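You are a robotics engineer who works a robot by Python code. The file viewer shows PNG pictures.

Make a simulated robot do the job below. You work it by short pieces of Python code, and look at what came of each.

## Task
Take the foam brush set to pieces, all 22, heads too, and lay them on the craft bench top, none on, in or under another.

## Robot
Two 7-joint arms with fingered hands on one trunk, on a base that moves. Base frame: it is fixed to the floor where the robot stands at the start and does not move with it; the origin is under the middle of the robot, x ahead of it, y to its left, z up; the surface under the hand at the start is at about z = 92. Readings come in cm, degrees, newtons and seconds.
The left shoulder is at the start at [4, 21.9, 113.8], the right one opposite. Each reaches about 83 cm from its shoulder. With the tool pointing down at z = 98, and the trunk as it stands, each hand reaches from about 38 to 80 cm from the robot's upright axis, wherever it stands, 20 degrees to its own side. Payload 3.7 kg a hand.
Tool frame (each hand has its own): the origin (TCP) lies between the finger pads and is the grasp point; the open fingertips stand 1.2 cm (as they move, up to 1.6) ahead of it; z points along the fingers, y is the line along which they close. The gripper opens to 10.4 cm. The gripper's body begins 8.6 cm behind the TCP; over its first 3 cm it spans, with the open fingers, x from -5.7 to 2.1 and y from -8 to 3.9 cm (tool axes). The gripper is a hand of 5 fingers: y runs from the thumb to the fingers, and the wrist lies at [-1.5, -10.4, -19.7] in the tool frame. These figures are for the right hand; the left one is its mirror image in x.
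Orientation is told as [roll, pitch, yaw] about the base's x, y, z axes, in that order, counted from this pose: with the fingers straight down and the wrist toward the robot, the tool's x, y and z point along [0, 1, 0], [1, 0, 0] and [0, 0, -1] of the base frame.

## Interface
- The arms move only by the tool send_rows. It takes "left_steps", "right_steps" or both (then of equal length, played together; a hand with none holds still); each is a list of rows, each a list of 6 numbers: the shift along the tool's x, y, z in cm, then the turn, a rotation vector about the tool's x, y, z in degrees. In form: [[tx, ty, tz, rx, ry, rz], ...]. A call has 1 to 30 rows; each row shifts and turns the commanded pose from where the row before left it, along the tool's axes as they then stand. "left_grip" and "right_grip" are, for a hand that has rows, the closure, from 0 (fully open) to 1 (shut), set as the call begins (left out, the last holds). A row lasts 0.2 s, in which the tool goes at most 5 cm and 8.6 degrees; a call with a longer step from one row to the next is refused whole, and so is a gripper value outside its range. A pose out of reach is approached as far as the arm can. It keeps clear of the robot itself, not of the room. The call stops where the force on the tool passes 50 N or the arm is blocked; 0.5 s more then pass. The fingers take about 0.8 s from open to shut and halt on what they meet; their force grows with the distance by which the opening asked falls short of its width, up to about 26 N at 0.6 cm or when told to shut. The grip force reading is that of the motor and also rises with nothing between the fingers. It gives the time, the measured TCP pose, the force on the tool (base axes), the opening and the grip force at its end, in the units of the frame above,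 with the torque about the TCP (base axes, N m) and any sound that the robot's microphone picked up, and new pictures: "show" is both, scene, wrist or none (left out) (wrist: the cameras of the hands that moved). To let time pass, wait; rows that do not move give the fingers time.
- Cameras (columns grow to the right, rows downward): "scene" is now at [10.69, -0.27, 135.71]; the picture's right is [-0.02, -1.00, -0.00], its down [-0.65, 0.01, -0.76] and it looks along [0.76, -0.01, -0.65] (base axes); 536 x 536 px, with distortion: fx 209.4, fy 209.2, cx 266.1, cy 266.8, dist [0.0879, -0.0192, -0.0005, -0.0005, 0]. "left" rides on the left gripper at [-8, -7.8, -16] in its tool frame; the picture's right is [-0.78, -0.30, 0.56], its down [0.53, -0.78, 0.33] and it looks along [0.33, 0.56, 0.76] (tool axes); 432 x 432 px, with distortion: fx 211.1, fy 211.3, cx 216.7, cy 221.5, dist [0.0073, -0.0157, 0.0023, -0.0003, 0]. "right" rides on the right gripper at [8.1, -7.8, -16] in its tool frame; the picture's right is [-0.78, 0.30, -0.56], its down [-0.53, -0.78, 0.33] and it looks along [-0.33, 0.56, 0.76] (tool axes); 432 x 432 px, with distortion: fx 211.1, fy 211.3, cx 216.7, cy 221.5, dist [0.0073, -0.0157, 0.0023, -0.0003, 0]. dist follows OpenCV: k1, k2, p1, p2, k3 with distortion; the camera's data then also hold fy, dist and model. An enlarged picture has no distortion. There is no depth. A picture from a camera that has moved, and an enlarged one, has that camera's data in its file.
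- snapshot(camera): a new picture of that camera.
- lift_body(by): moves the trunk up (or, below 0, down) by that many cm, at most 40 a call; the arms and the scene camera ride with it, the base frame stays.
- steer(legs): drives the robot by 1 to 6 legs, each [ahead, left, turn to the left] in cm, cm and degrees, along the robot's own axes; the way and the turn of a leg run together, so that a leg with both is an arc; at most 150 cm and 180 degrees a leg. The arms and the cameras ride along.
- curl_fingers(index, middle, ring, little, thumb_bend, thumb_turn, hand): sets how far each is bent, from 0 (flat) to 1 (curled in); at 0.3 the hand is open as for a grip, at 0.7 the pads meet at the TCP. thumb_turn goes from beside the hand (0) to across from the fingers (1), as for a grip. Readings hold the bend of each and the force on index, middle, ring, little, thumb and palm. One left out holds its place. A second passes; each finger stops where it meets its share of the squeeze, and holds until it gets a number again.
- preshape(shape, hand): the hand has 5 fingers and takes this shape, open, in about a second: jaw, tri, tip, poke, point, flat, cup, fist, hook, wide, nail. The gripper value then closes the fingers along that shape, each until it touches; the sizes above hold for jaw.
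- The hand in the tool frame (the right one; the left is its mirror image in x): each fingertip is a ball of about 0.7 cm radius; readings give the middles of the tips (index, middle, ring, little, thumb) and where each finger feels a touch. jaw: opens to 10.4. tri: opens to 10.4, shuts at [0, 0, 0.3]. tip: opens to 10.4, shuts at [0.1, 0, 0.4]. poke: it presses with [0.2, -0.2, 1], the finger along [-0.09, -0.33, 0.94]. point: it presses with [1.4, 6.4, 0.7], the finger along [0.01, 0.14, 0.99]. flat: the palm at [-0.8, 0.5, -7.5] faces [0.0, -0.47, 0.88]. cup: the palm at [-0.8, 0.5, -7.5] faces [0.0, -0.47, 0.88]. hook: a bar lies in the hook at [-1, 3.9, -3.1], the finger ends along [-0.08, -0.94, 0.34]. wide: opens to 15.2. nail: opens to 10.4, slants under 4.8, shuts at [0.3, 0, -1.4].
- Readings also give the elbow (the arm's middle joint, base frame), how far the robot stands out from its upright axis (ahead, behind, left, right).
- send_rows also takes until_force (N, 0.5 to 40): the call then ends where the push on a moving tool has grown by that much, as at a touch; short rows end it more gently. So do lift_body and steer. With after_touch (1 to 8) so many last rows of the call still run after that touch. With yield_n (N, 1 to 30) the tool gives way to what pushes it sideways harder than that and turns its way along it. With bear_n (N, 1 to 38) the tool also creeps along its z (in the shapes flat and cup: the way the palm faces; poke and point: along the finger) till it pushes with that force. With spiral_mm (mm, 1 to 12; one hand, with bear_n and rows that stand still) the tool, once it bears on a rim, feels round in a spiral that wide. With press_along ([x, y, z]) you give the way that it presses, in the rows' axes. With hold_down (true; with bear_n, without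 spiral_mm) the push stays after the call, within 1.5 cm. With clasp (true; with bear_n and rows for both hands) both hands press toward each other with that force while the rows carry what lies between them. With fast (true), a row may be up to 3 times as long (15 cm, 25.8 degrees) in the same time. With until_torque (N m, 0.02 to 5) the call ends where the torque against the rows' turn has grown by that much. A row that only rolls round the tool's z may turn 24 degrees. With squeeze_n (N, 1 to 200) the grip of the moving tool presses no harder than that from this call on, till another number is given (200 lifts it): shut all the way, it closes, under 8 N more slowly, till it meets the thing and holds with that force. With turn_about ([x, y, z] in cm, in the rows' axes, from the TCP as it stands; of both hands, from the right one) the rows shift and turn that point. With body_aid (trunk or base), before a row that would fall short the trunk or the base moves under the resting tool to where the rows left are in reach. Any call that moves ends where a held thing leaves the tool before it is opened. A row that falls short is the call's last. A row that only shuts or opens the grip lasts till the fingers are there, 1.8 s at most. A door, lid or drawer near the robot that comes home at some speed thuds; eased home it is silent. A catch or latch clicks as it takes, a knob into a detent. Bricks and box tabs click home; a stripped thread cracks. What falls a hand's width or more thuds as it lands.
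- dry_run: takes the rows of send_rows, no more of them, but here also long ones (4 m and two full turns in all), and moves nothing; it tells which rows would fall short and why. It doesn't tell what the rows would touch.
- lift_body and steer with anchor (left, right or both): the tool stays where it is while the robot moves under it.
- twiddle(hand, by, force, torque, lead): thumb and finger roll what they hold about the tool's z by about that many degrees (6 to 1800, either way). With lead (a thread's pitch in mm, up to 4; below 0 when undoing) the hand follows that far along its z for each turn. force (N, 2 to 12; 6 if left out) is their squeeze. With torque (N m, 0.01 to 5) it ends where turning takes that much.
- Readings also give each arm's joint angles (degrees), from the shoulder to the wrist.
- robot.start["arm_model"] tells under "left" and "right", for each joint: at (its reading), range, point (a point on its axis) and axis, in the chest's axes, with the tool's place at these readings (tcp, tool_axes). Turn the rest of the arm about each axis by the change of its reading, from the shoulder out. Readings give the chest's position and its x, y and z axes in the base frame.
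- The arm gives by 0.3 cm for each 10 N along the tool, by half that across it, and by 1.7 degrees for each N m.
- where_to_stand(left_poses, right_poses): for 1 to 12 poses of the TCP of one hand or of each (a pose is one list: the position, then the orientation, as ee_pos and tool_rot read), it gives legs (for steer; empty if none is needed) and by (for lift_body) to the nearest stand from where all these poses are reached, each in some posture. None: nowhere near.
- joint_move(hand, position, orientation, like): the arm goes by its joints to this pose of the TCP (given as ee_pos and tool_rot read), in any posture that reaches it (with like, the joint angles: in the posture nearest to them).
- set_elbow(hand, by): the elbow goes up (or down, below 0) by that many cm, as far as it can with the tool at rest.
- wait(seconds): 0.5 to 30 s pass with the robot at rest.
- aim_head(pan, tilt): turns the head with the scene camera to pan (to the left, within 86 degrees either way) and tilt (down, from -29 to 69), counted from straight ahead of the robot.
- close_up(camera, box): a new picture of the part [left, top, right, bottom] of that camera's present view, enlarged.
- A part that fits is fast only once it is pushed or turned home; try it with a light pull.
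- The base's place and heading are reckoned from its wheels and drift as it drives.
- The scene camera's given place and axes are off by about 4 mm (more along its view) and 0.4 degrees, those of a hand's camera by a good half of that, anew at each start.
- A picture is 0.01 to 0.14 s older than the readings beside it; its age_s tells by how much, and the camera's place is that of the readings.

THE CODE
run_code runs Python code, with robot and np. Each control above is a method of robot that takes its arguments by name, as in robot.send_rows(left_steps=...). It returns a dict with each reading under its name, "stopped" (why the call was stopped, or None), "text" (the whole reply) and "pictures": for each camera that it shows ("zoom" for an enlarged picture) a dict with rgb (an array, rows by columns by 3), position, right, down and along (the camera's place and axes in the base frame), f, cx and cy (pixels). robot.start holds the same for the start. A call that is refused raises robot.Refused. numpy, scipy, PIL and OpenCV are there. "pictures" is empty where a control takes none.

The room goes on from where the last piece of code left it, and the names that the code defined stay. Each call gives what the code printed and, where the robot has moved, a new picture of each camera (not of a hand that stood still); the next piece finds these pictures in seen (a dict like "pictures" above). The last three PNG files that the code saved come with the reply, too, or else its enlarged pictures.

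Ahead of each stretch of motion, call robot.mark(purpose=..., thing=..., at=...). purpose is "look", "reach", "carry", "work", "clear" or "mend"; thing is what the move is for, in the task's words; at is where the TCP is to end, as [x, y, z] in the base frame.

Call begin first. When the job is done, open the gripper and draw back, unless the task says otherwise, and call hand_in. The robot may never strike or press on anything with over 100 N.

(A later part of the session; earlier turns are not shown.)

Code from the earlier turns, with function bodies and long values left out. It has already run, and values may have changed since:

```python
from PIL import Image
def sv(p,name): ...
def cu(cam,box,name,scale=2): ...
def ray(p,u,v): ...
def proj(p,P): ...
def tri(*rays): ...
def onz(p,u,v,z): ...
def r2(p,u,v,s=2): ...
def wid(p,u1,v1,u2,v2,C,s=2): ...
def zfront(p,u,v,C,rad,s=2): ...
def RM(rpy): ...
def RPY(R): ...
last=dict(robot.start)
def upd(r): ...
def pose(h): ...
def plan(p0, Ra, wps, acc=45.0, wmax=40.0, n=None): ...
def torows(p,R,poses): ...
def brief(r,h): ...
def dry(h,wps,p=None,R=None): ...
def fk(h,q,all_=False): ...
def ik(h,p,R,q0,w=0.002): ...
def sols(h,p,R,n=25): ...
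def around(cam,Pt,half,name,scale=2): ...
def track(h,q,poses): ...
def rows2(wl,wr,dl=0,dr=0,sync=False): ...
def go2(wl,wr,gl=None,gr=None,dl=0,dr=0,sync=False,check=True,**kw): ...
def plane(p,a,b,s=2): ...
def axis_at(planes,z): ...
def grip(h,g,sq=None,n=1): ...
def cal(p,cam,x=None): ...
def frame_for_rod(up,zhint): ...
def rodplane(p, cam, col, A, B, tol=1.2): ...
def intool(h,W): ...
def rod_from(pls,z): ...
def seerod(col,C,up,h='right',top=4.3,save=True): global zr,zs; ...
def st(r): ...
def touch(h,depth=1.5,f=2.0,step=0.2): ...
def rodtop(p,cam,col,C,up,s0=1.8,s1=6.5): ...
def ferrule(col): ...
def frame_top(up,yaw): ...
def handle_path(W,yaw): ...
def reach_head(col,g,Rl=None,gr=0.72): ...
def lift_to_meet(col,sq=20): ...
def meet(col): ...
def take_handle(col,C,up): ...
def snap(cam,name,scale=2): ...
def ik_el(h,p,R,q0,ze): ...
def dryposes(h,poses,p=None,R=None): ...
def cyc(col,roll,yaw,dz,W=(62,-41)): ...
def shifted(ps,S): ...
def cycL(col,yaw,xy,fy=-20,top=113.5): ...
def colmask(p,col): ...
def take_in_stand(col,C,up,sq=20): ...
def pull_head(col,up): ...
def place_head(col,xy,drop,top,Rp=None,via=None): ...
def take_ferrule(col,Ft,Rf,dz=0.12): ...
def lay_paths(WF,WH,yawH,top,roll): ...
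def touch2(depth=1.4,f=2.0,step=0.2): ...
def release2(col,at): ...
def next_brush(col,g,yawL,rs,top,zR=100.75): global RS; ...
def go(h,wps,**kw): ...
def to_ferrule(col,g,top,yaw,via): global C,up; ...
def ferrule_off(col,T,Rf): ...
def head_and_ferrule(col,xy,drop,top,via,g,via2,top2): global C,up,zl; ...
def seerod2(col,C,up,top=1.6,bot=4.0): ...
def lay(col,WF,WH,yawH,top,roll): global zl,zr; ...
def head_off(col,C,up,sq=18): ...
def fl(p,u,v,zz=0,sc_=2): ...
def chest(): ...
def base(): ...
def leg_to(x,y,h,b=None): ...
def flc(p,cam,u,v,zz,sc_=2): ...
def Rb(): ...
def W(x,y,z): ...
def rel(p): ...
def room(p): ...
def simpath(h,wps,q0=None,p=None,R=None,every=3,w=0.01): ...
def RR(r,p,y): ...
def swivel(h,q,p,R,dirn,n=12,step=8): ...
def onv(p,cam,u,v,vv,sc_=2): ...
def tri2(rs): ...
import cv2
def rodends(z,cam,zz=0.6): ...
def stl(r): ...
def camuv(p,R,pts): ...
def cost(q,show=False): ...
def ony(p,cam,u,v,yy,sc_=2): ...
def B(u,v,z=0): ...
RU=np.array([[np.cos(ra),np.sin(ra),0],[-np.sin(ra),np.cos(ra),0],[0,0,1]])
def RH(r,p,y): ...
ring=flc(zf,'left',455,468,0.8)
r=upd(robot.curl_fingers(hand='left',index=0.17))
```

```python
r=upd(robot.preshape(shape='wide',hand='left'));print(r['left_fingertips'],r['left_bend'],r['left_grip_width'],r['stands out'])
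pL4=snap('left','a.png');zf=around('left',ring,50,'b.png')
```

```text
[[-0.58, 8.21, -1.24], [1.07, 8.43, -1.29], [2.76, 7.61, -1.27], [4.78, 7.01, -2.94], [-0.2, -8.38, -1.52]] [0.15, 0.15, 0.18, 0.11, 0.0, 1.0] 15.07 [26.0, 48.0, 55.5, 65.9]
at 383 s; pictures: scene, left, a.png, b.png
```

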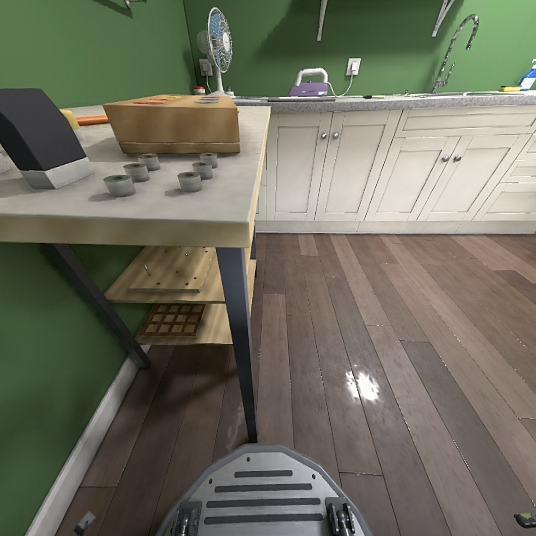

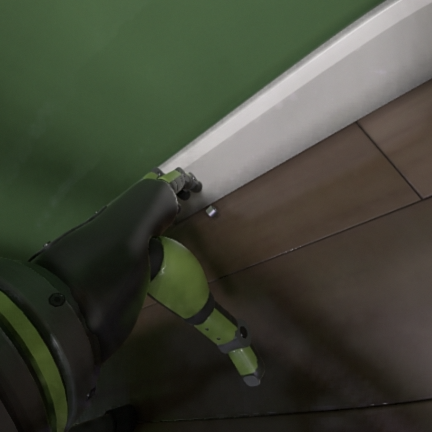

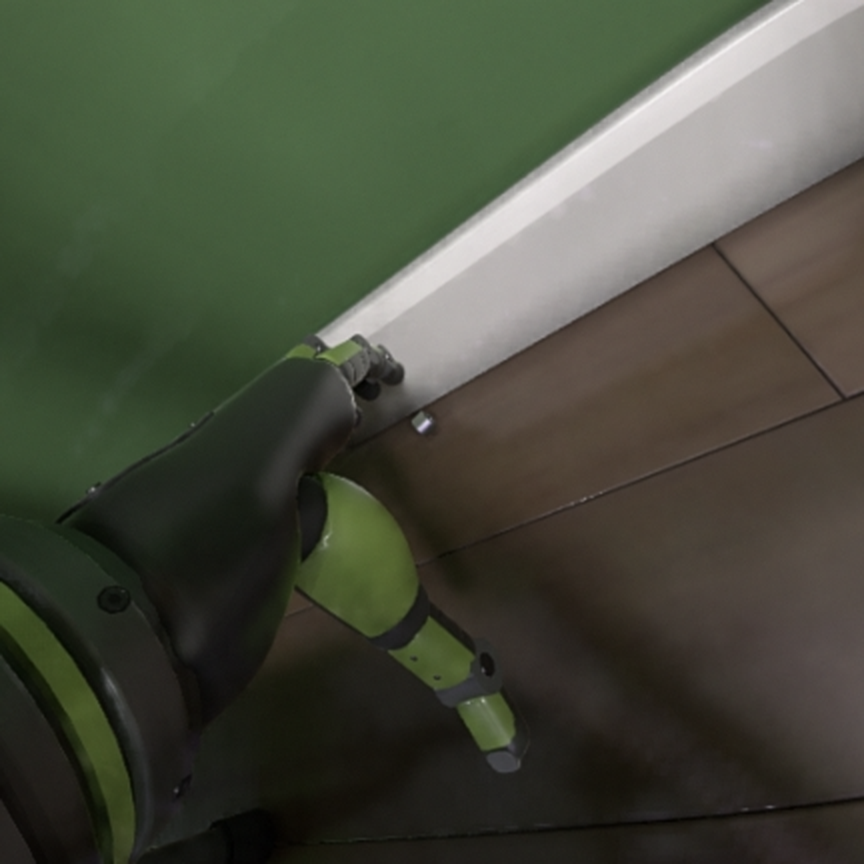

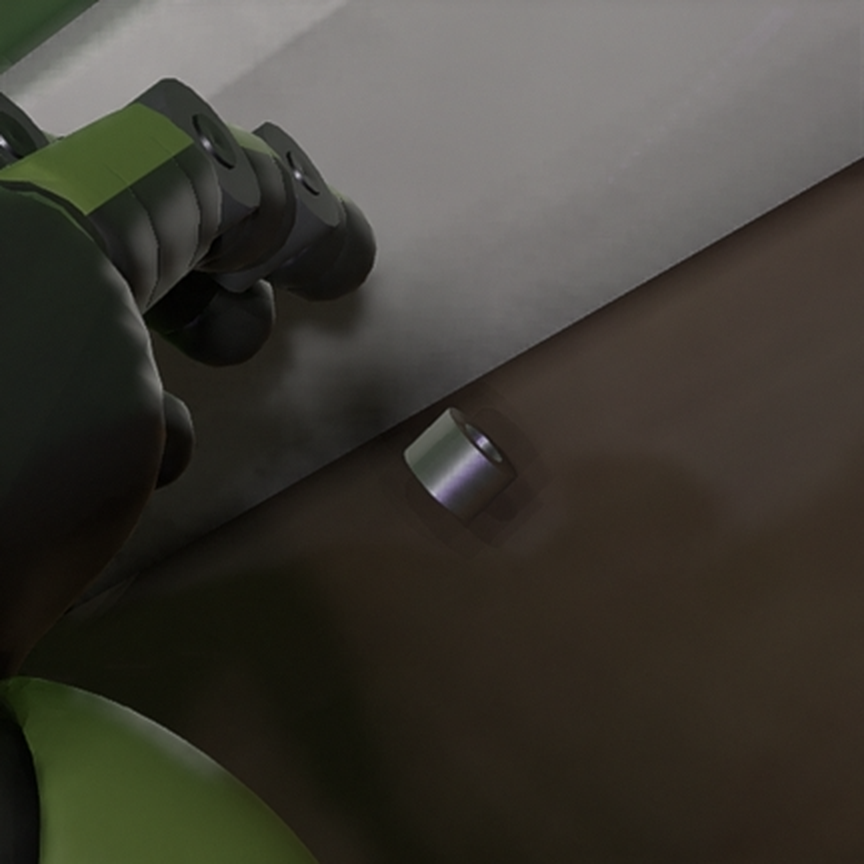

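```python
FZ=-0.15
ring=flc(zf,'left',459,463,0.8+FZ);f1=flc(zf,'left',483,443,0.8+FZ);f2=flc(zf,'left',435,486,0.8+FZ)
print(room(ring).round(2),room(f1).round(2),room(f2).round(2),np.degrees(np.arctan2(*(room(f1)-room(f2))[1::-1])))
sk=[room(flc(zf,'left',u,v,FZ)) for u,v in [(863,156),(520,355),(200,537)]];print(np.round(sk,2))
SK=sk[1][0]
tips=np.array(last['left_fingertips'])
for yw in (14,18,22):
    R=RH(0,-1,yw);Rr_=RU@R
    t=tips@Rr_.T; mid=(t[0]+t[1])/2; yd=Rr_[:,1]
    # TCP: groove on the ring's line, outermost tip 1.0 from the skirting
    d=(SK-1.05-(max(t[0,0],t[1,0])-mid[0])-room(ring)[0])/yd[0]
    T=room(ring)+d*yd-mid;T[2]=FZ+0.95-mid[2]
    print(yw,'d',round(d,2),'TCP',T.round(2),'tips',(t+T).round(2).tolist())
    q=np.array(last['left_joint angles'])
    for P_ in (T+[0,0,3],T,T-6*yd*[1,1,0]):
        q,e=ik('left',B(*P_),R,q,w=.01);pts=fk('left',q,True)[2];print('    ',q.round(0),round(e,2),room(pts[3]).round(0),room(pts[5]).round(1),np.linalg.norm(rel(pts[5])[:2]).round(1))
```

```text
[93.45 49.82  0.65] [93.58 49.27  0.65] [93.26 50.39  0.65] -74.01128309836113
[[95.62 41.5  -0.15]
 [95.55 48.55 -0.15]
 [95.55 56.43 -0.15]]
14 d 0.98 TCP [86.41 47.81 -0.61] tips [[94.5, 49.23, 0.77], [94.31, 50.89, 0.83], [93.11, 52.33, 0.79], [92.01, 54.13, 2.45], [78.31, 45.59, 0.76]]
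     [-23.   8.  25.  49. -42. -32. 117.] 0.04 [63. 56. 47.] [75.6 46.6 22. ] 39.2
     [-14.  12.  21.  30. -56. -27. 135.] 0.07 [65. 52. 46.] [75.6 46.6 19. ] 39.2
     [-18.   5.  20.  40. -56. -34. 133.] 0.01 [61. 53. 46.] [69.8 45.2 18.9] 33.4
18 d 0.94 TCP [86.53 47.31 -0.61] tips [[94.5, 49.29, 0.77], [94.2, 50.93, 0.83], [92.9, 52.28, 0.79], [91.67, 54.01, 2.45], [78.6, 44.53, 0.76]]
     [-21.   8.  26.  49. -40. -35. 117.] 0.03 [63. 55. 47.] [75.8 45.4 22. ] 39.5
     [-13.  12.  22.  30. -52. -29. 133.] 0.06 [66. 51. 46.] [75.8 45.4 19. ] 39.5
     [-16.   5.  21.  40. -53. -36. 132.] 0.01 [62. 52. 46.] [70.1 43.6 18.9] 33.9
22 d 0.9 TCP [86.69 46.82 -0.61] tips [[94.5, 49.35, 0.77], [94.08, 50.97, 0.83], [92.69, 52.23, 0.79], [91.35, 53.86, 2.45], [78.97, 43.49, 0.76]]
     [-20.   8.  27.  48. -38. -38. 117.] 0.03 [63. 54. 46.] [76.1 44.2 22. ] 39.9
     [-11.  12.  23.  28. -49. -31. 132.] 0.06 [66. 50. 46.] [76.2 44.2 19. ] 39.9
     [-14.   5.  22.  39. -50. -38. 132.] 0.01 [62. 51. 45.] [70.6 41.9 18.9] 34.6
at 383 s; pictures: none, as the robot has not moved
```

```python
yw=16;RK=RH(0,-1,yw);Rr_=RU@RK;t=tips@Rr_.T;mid=(t[0]+t[1])/2;yd=Rr_[:,1]*[1,1,0]
d=(SK-1.05-(t[0,0]-mid[0])-room(ring)[0])/yd[0];T=room(ring)+d*yd-mid;T[2]=FZ+0.95-mid[2];TK=B(*T)
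robot.mark(purpose='mend',thing='ferrule of the orange brush: draw it away from the skirting',at=TK.tolist())
r=go('left',[(TK+[0,0,2.0]-0.15*RK[:,1],RK,8,0)],until_force=3);print(r['left_joint angles'],room(r['left_elbow']))
p,R=pose('left');tips=np.array(r['left_fingertips']);print([room(p+R@x).round(2) for x in tips])
zf=around('left',ring,50,'b.png')
```

```text
left t 386.5 stop None pos [91.83, 35.33, 1.57] rot [0.0, -0.9, 8.3] F [0.6, -1.0, -0.8] w 15.18 gf 0.0 ff [0.0, 0.0, 0.0, 0.1, 0.1, 0.0]
[-21.6, 12.2, 15.1, 44.9, -38.9, -35.1, 126.5] [65.28 55.11 47.19]
[array([94.24, 49.16,  3.1 ]), array([93.79, 50.8 ,  2.99]), array([93.41, 52.52,  3.42]), array([92.23, 53.86,  5.22]), array([78.07, 45.09,  3.08])]
at 387 s; pictures: scene, left, b.png
```

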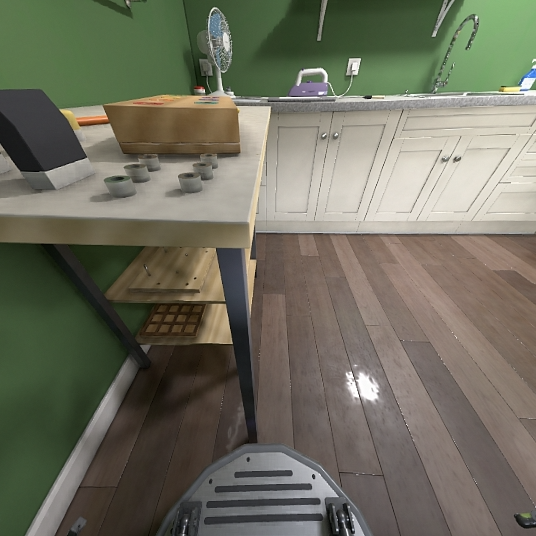

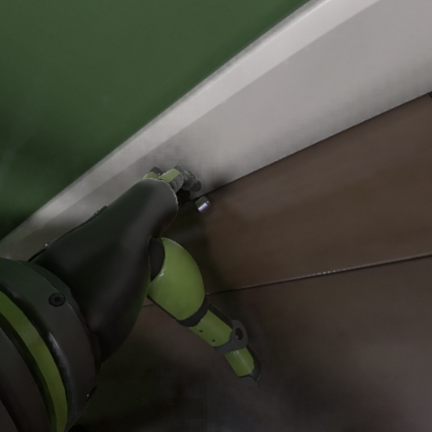

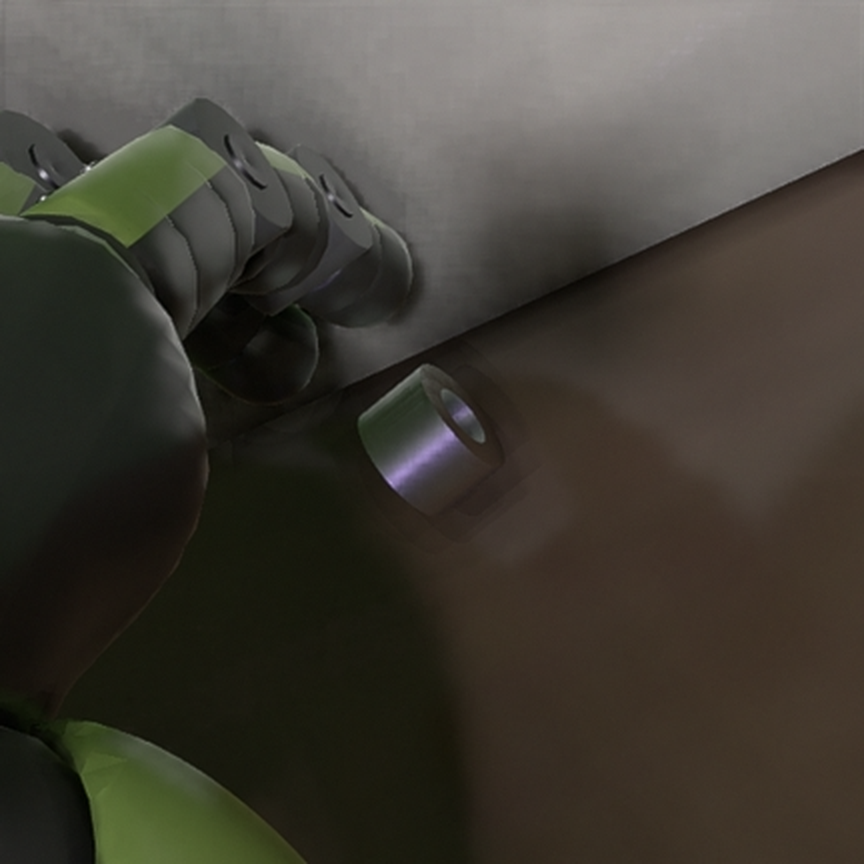

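```python
f1=flc(zf,'left',463,416,0.8+FZ);f2=flc(zf,'left',398,468,0.8+FZ);ring=(f1+f2)/2
print(room(ring).round(2),room(f1).round(2),room(f2).round(2),np.degrees(np.arctan2(*(room(f1)-room(f2))[1::-1])))
sk=[room(flc(zf,'left',u,v,FZ)) for u,v in [(863,149),(500,317),(340,390)]];print(np.round(sk,2))
print(last['left_fingertips'])
c=cal(zf,'left')
for x in tips[:2]: print(proj(c,p+R@x)*2)
```

```text
[93.58 50.07  0.65] [93.78 49.51  0.65] [93.39 50.64  0.65] -71.30422300431779
[[95.81 43.62 -0.15]
 [95.78 49.35 -0.15]
 [95.78 52.32 -0.15]]
[[-0.61, 8.23, -1.4], [1.1, 8.25, -1.29], [2.85, 8.37, -1.72], [4.47, 7.64, -3.53], [-0.03, -8.43, -1.64]]
[367.47 293.18]
[274.04 374.03]
at 387 s; pictures: none, as the robot has not moved
```

```python
p,R=pose('left')
dB=RU.T@np.array([0.5,0.4,0])
r=go('left',[(p+dB+[0,0,-0.6],None,2.5,0.3),(p+dB+[0,0,-2.15],None,1.6,0)],until_force=2.5);print(r['left_joint angles'],r.get('left_touch'))
p,R=pose('left');tips=np.array(r['left_fingertips']);print([room(p+R@x).round(2) for x in tips])
zf=around('left',ring,50,'b.png')
```

```text
left t 388.1 stop stopped in row 5 (left hand): the force on the tool changed by as much as was asked; the commanded pose now lies on the row's line, as far along as the tool got pos [92.31, 35.64, 0.49] rot [0.0, -0.9, 8.4] F [-3.2, 0.5, 0.8] w 15.16 gf 0.0 ff [3.9, 0.0, 0.1, 0.0, 0.0, 0.0]
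[-18.4, 13.1, 14.9, 37.4, -43.1, -31.6, 131.2] [[-1.01, 8.85, -0.88], None, None, None, None]
[array([94.53, 49.46,  1.88]), array([94.21, 51.19,  1.91]), array([93.83, 52.9 ,  2.34]), array([92.65, 54.25,  4.14]), array([78.51, 45.45,  2.  ])]
at 388 s; pictures: scene, left, b.png
```

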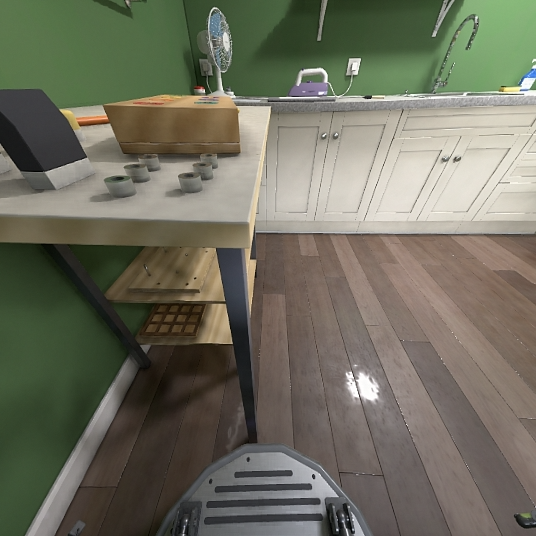

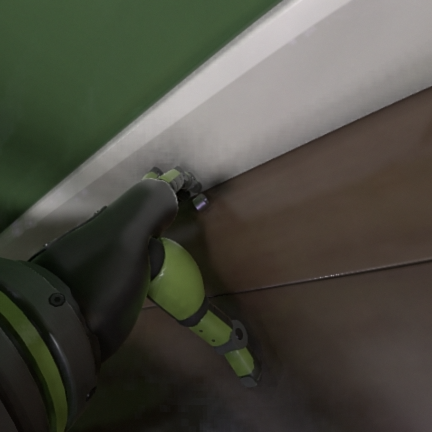

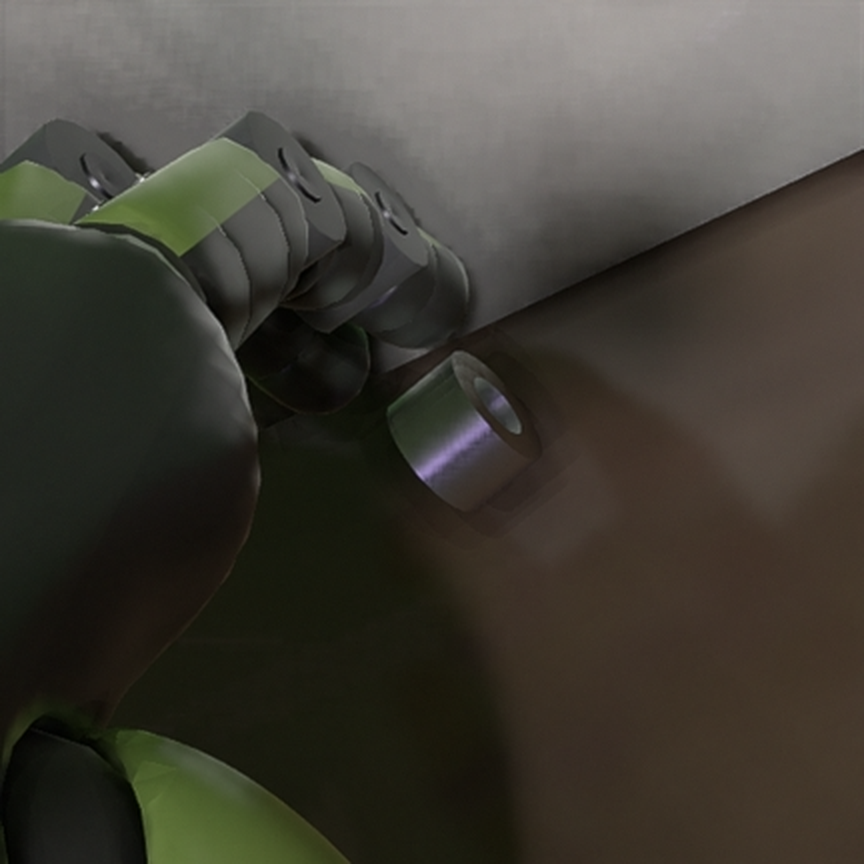

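```python
p,R=pose('left')
dB=RU.T@np.array([-0.22,-0.05,0])
r=go('left',[(p+dB+[0,0,-0.15],None,1.5,0.1),(p+dB+[0,0,-0.95],None,1.3,0)],until_force=3);print(r['left_joint angles'],r.get('left_touch'))
p,R=pose('left');tips=np.array(r['left_fingertips']);print([room(p+R@x).round(2) for x in tips])
zf=around('left',ring,50,'b.png')
```

```text
left t 389.6 stop stopped in row 4 (left hand): the force on the tool changed by as much as was asked; the commanded pose now lies on the row's line, as far along as the tool got pos [92.06, 35.7, -0.2] rot [0.0, -0.9, 8.4] F [-3.1, -0.5, 0.6] w 15.22 gf 0.0 ff [3.1, 0.0, 0.0, 0.0, 0.0, 0.0]
[-16.2, 13.2, 14.4, 32.9, -46.5, -30.2, 135.0] [[-1.0, 9.0, -0.97], None, None, None, None]
[array([94.42, 49.59,  1.37]), array([93.96, 51.22,  1.22]), array([93.58, 52.93,  1.65]), array([92.4 , 54.27,  3.45]), array([78.25, 45.48,  1.31])]
at 390 s; pictures: scene, left, b.png
```

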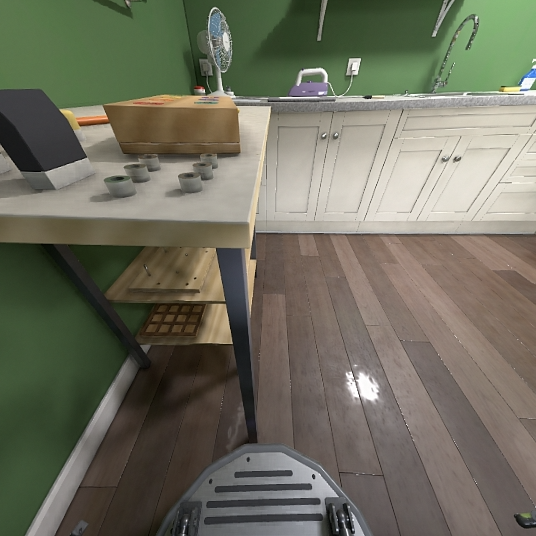

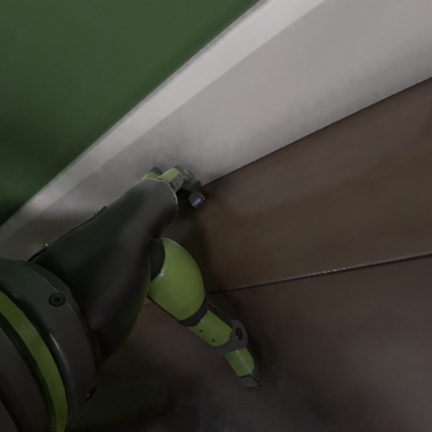

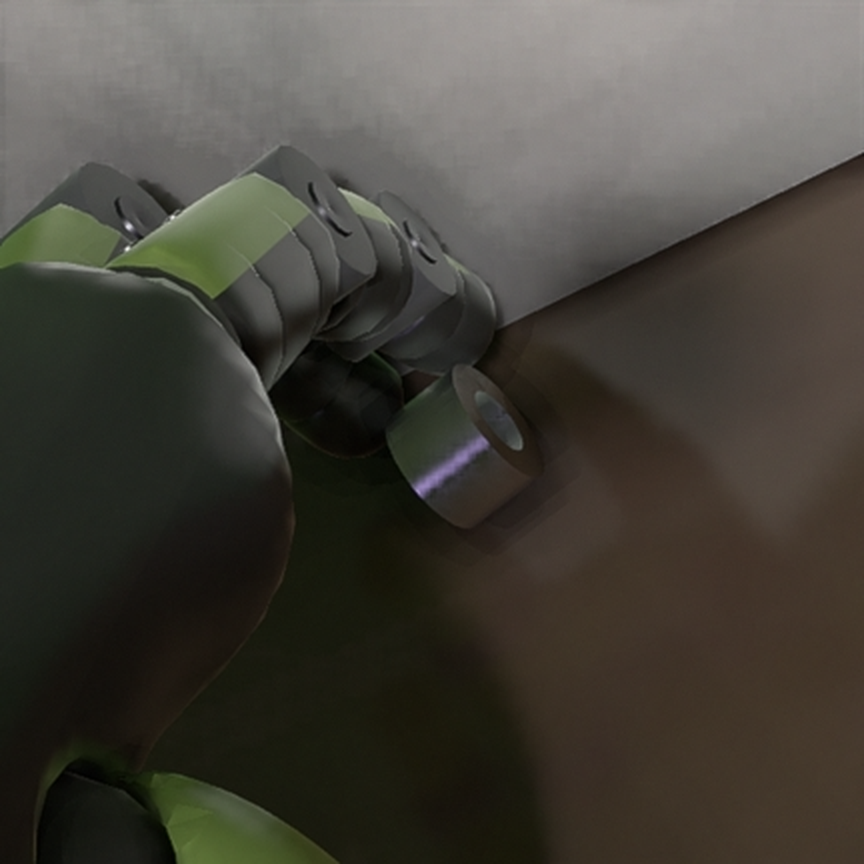

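```python
p,R=pose('left')
ydB=RU.T@np.array([np.cos(np.radians(17)),np.sin(np.radians(17)),0])
robot.mark(purpose='mend',thing='ferrule of the orange brush: draw it away from the skirting',at=(p-5.8*ydB).tolist())
r=go('left',[(p-0.7*ydB+[0,0,-0.12],None,1.6,0.2),(p-4.6*ydB+[0,0,-0.15],None,2.4,0.3),(p-5.8*ydB+[0,0,-0.15],None,1.2,0)],until_force=7);print(r['left_joint angles'],r.get('left_touch'))
p,R=pose('left');tips=np.array(r['left_fingertips']);print([room(p+R@x).round(2) for x in tips])
zf=around('left',ring-6*ydB,60,'b.png')
```

```text
left t 393.1 stop None pos [86.44, 34.71, -0.45] rot [0.0, -0.9, 8.3] F [-0.8, -0.1, 0.3] w 15.22 gf 0.2 ff [0.0, 0.0, 0.1, 0.1, 0.0, 0.0]
[-18.3, 7.3, 13.4, 40.8, -48.8, -36.8, 135.1] None
[array([88.99, 47.83,  1.12]), array([88.53, 49.46,  0.97]), array([88.15, 51.17,  1.4 ]), array([87.02, 52.64,  3.27]), array([72.81, 43.75,  1.06])]
at 393 s; pictures: scene, left, b.png
```

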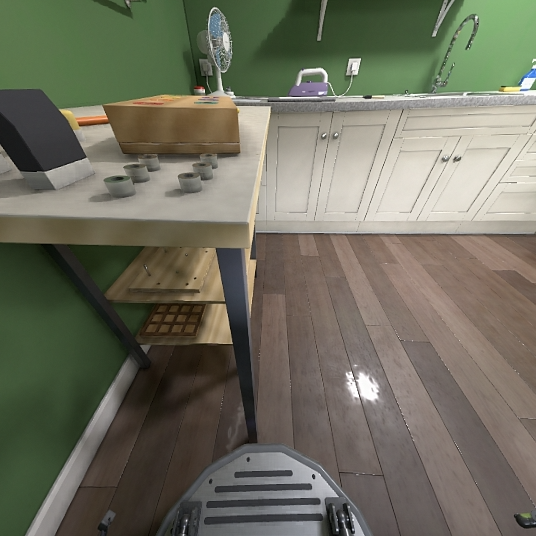

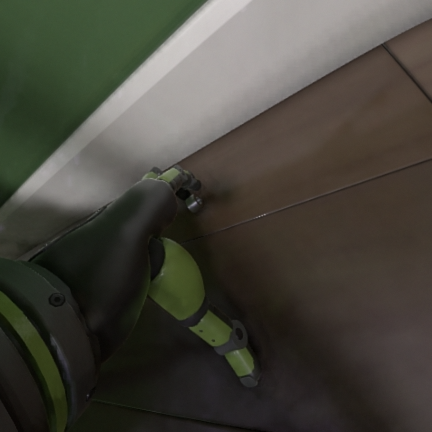

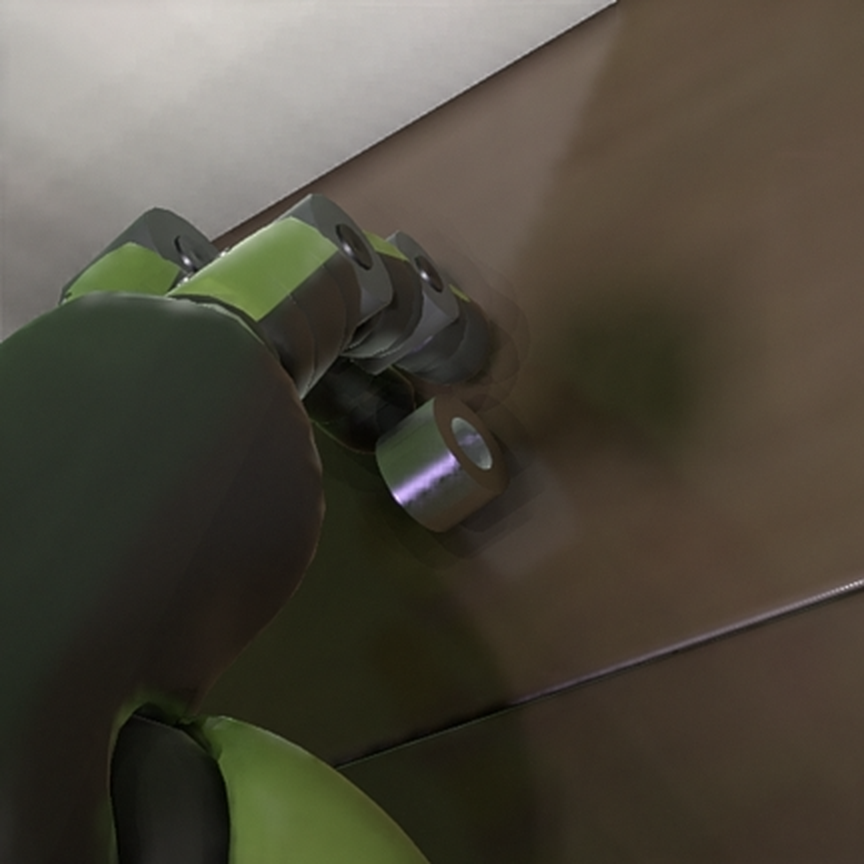

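```python
FZ=0.1
f1=flc(zf,'left',472,444,0.8+FZ);f2=flc(zf,'left',413,484,0.8+FZ);ring=(f1+f2)/2
print(room(ring).round(2),np.linalg.norm(f1-f2),np.degrees(np.arctan2(*(room(f1)-room(f2))[1::-1])))
zf0=zf
robot.mark(purpose='mend',thing='ferrule of the orange brush: pick it up',at=[ring[0],ring[1],1.25])
p,R=pose('left');RP=RH(0,0,19)
r=go('left',[(p+0.5*ydB+[0,0,1.5],None,5,0.5),(p+2.5*ydB+[0,0,5.2],RP,10,0)])
r=upd(robot.preshape(shape='tri',hand='left'))
r=go('left',[(np.r_[ring[:2],3.9],RP,8,0)],grip=0.66);print(r['left_joint angles'],r['left_fingertips'])
zf=around('left',ring,60,'b.png')
```

```text
[87.35 48.25  0.9 ] 1.1488636058121053 -78.00459544584963
left t 394.9 stop None pos [89.02, 35.14, 4.65] rot [0.0, 0.0, 11.0] F [-0.3, -0.2, -0.2] w 15.22 gf 0.0 ff [0.0, 0.0, 0.0, 0.0, 0.0, 0.0]
left t 397.1 stop None pos [92.84, 35.91, 3.93] rot [0.0, 0.0, 11.4] F [0.0, 0.6, -1.1] w 3.94 gf 4.6 ff [0.0, 0.0, 0.0, 0.0, 0.1, 0.0]
[-27.6, 14.8, 13.0, 55.6, -27.1, -40.9, 122.2] [[-0.94, 2.39, 0.45], [0.95, 2.6, 0.42], [2.43, -0.74, -5.6], [3.6, -0.77, -6.15], [-0.06, -2.62, 0.39]]
at 397 s; pictures: scene, left, b.png
```

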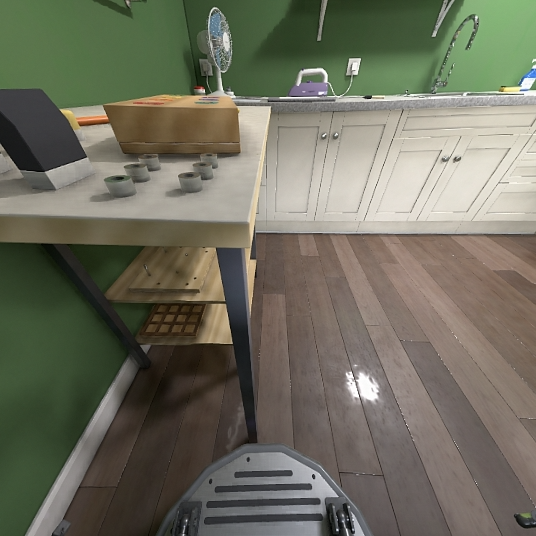

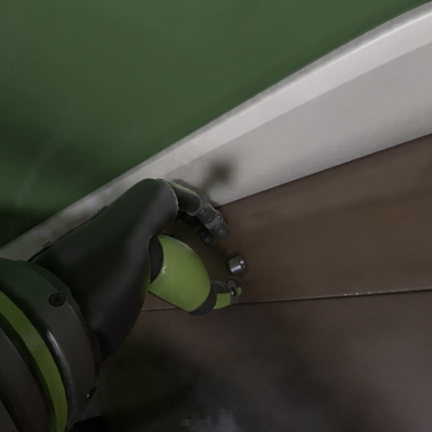

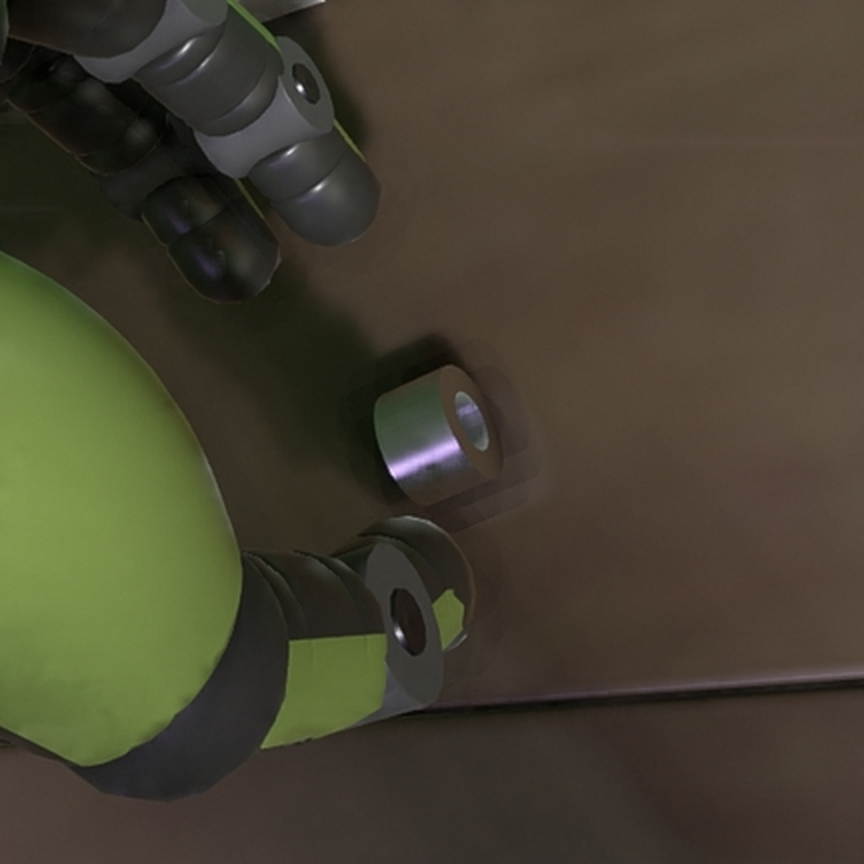

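```python
x1,e=tri2([r2(cal(zf0,'left'),472,444),r2(cal(zf,'left'),472,421)]);print(room(x1).round(2),e)
p,R=pose('left')
for zz in (0.6,0.8,1.0,1.2):
    f1=flc(zf,'left',472,421,zz);f2=flc(zf,'left',405,445,zz);m=(f1+f2)/2
    print(zz,room(m).round(2),(R.T@(m-p)).round(2),np.linalg.norm(f1-f2).round(2),np.degrees(np.arctan2(*(room(f1)-room(f2))[1::-1])).round(1))
# overlay a model ring
def drawring(z,c0,ax,name,L=1.1):
    im=Image.fromarray(z['rgb']).resize((864,864),Image.LANCZOS);a=np.array(im);c=cal(z,'left')
    u=np.cross(ax,[0,0,1]);w=np.array([0,0,1.])
    for sgn in(-.5,.5):
        for rad in (.8,.42):
            for th in np.linspace(0,2*np.pi,60):
                q=proj(c,c0+ax*L*sgn+rad*(u*np.cos(th)+w*np.sin(th)))*2+.5;cv2.circle(a,(int(q[0]),int(q[1])),1,(255,255,0),-1)
    Image.fromarray(a[300:560,320:580]).resize((780,780),Image.LANCZOS).save(name)
f1=flc(zf,'left',472,421,x1[2]);f2=flc(zf,'left',405,445,x1[2]);ax_=(f1-f2)/np.linalg.norm(f1-f2)
drawring(zf,f1-ax_*0.55,ax_,'a.png')
```

```text
[87.53 47.75  0.82] [0.0, 0.0]
0.6 [87.5  48.43  0.6 ] [0.11 0.45 3.33] 1.15 -80.7
0.8 [87.45 48.32  0.8 ] [0.03 0.37 3.13] 1.13 -80.7
1.0 [87.39 48.22  1.  ] [-0.06  0.28  2.93] 1.12 -80.7
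1.2 [87.34 48.11  1.2 ] [-0.14  0.2   2.73] 1.11 -80.7
at 397 s; pictures: a.png
```

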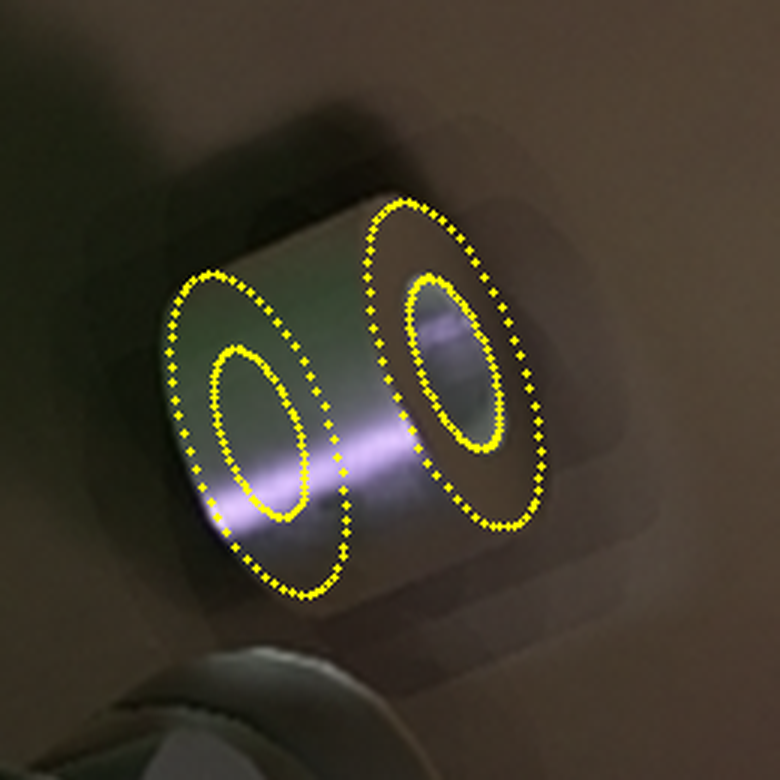

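```python
ring=f1-ax_*0.57;RP=RH(0,0,10.5)
G=np.r_[ring[:2],1.3]
r=go('left',[(G+[0,0,1.2],RP,5,0.5),(G,RP,3,0)],grip=0.7,until_force=2.5);print(r['left_joint angles'],r['left_fingertips'],r.get('left_touch'))
zf=around('left',ring,60,'b.png');p,R=pose('left');print((R.T@(ring-p)).round(2))
drawring(zf,ring,ax_,'a.png')
```

```text
left t 398.5 stop None pos [93.33, 36.01, 1.37] rot [-0.2, 0.4, 2.8] F [0.1, 0.0, 0.4] w 3.2 gf 0.0 ff [0.0, 0.0, 0.0, 0.0, 0.1, 0.1]
[-22.8, 15.9, 10.8, 41.9, -39.1, -29.1, 128.8] [[-0.91, 2.32, 0.46], [0.92, 2.28, 0.35], [2.46, -0.74, -5.52], [3.65, -0.85, -6.12], [0.04, -2.25, 0.3]] None
[ 0.   -0.14  0.55]
at 398 s; pictures: scene, left, b.png, a.png
```

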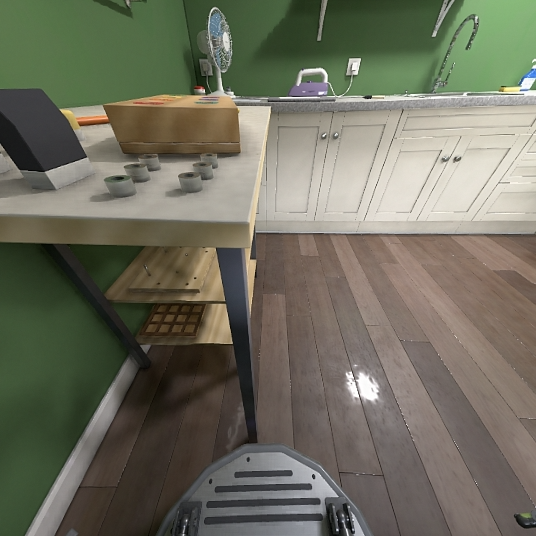

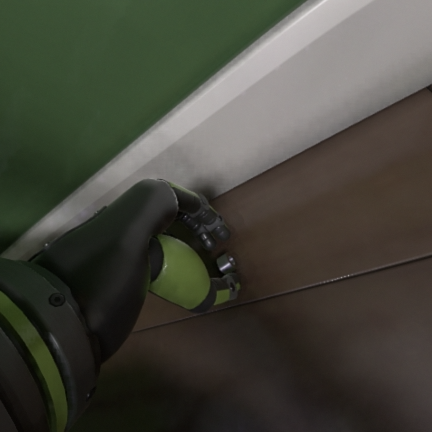

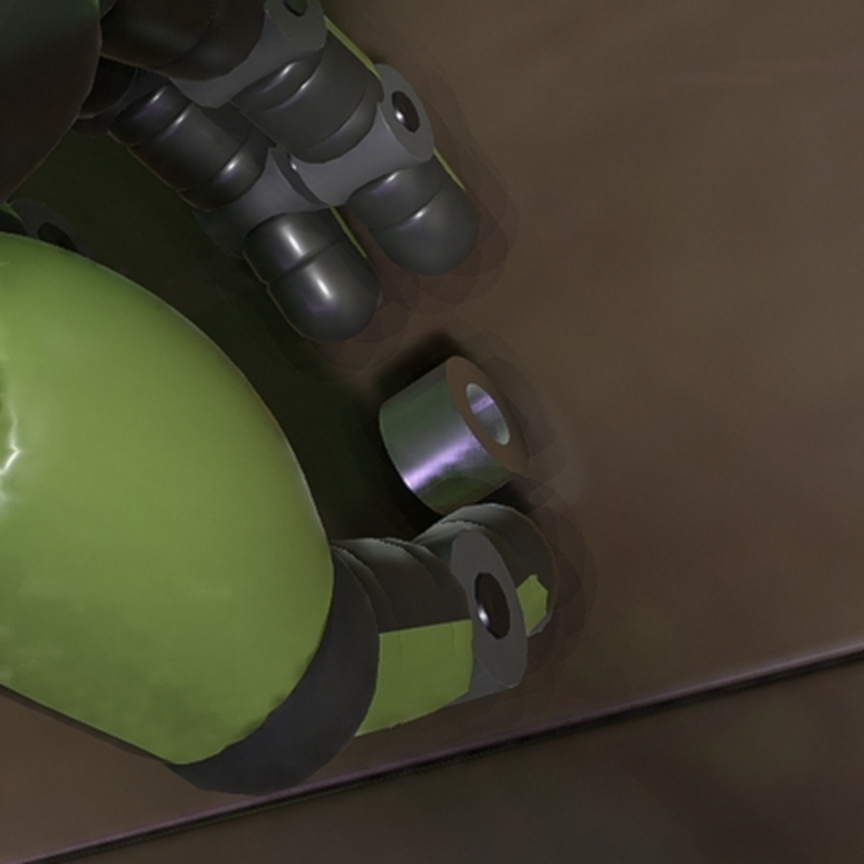

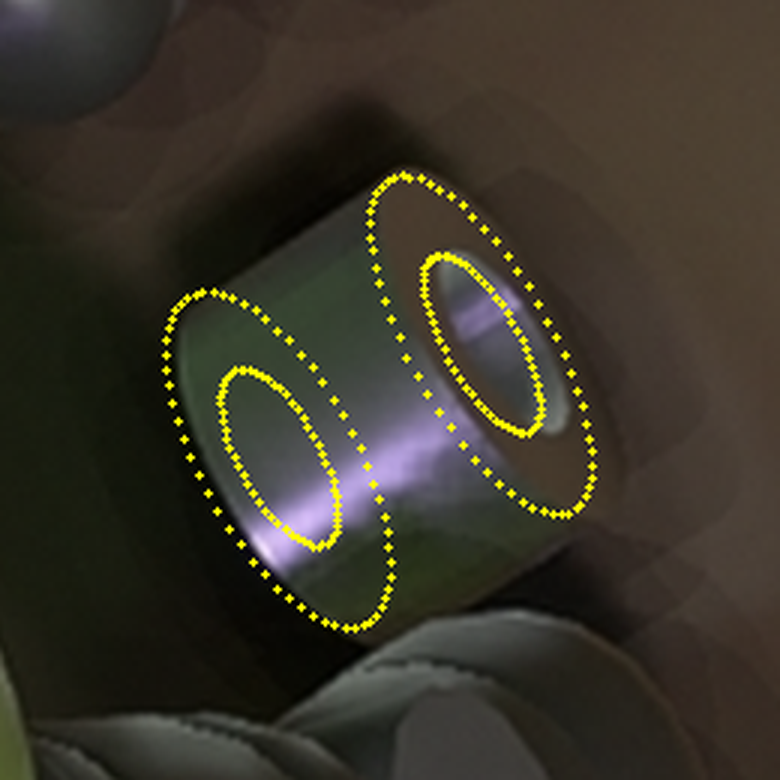

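```python
r=upd(robot.send_rows(left_steps=[[0,-0.04,0.11,0,0,0]]*2,until_force=1.5));stl(r)
r=upd(robot.send_rows(left_steps=[[0.]*6]*2,left_grip=1.0,squeeze_n=4));stl(r);print(r['left_fingertips'])
zf=around('left',ring,60,'b.png')
```

```text
t 399.1 None [93.26, 36.12, 1.1] [-0.2, 0.4, 2.8] F [-0.3, 0.0, 0.6] w 3.2 ff [0.1, 0.1, 0.0, 0.0, 0.1, 0.1] tips [[-0.91, 2.32, 0.46], [0.04, -2.25, 0.3]] touch None []
t 400.6 None [93.25, 36.08, 1.11] [-0.3, 0.2, 2.8] F [0.25, 0.05, 0.65] w 0.92 ff [4.8, 0.1, 0.0, 0.0, 2.9, 0.0] tips [[-0.92, 1.23, 0.36], [0.06, -1.33, 0.17]] touch [[-0.64, 1.02, 0.71], None, None, None, [-0.14, -0.74, 0.28]] []
[[-0.92, 1.23, 0.36], [0.96, 0.47, 0.32], [2.52, -0.75, -5.71], [3.5, -0.8, -6.29], [0.06, -1.33, 0.17]]
at 401 s; pictures: scene, left, b.png
```

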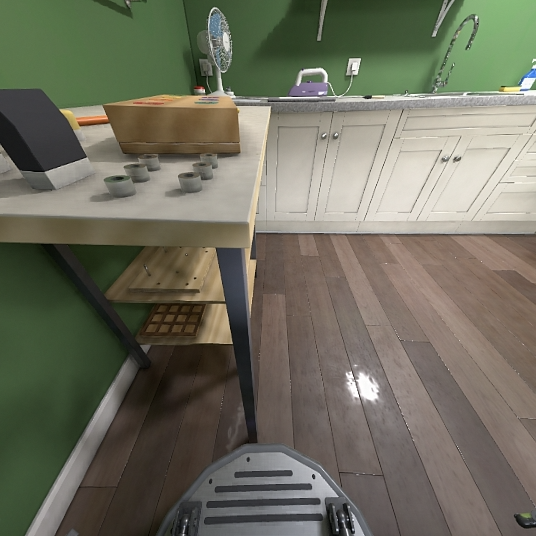

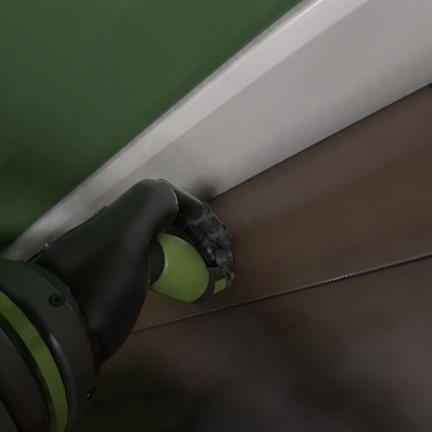

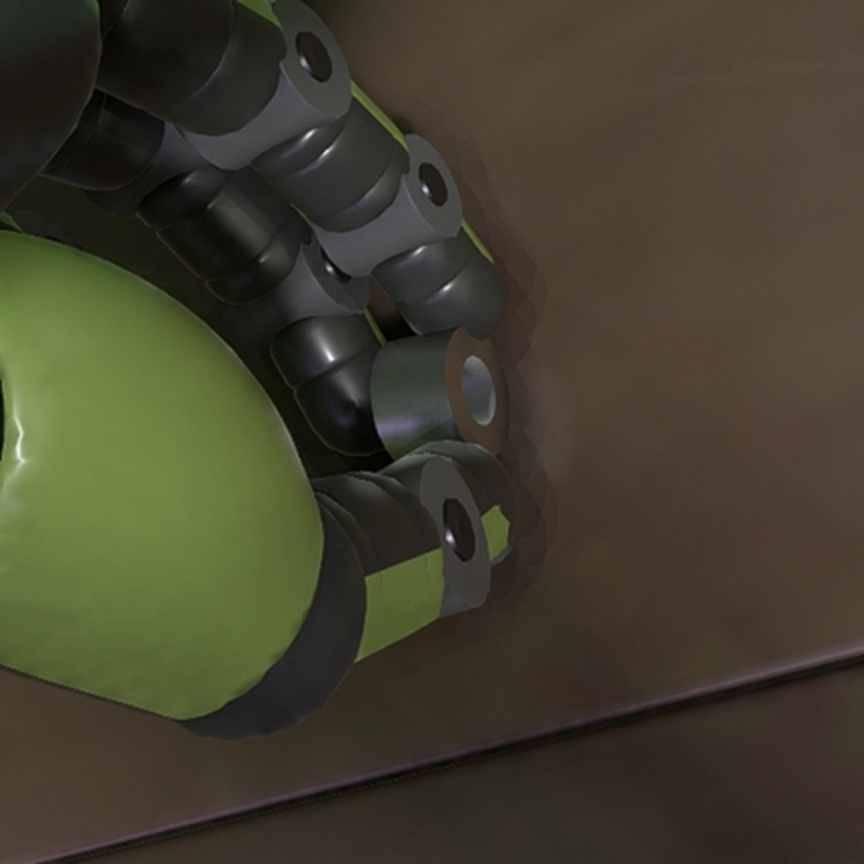

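```python
r=upd(robot.send_rows(left_steps=[[0,0,-0.3,0,0,0],[0,0,-0.5,0,0,0],[0,0,-0.5,0,0,0],[0.]*6,[0.]*6]));stl(r);print(r['left_fingertips'])
zf=around('left',pose('left')[0]-[0,0,.3],60,'b.png')
```

```text
t 401.8 None [93.36, 36.03, 2.59] [-0.3, 0.3, 2.8] F [-0.01, -0.23, 0.1] w 0.7 ff [3.3, 0.0, 0.0, 0.0, 3.5, 0.0] tips [[-0.98, 1.23, 0.58], [-0.01, -1.22, 0.26]] touch [[-0.76, 0.76, 0.42], None, None, None, [-0.2, -0.65, 0.34]] []
[[-0.98, 1.23, 0.58], [0.96, 0.47, 0.32], [2.48, -0.63, -6.31], [3.65, -0.68, -6.84], [-0.01, -1.22, 0.26]]
at 402 s; pictures: scene, left, b.png
```

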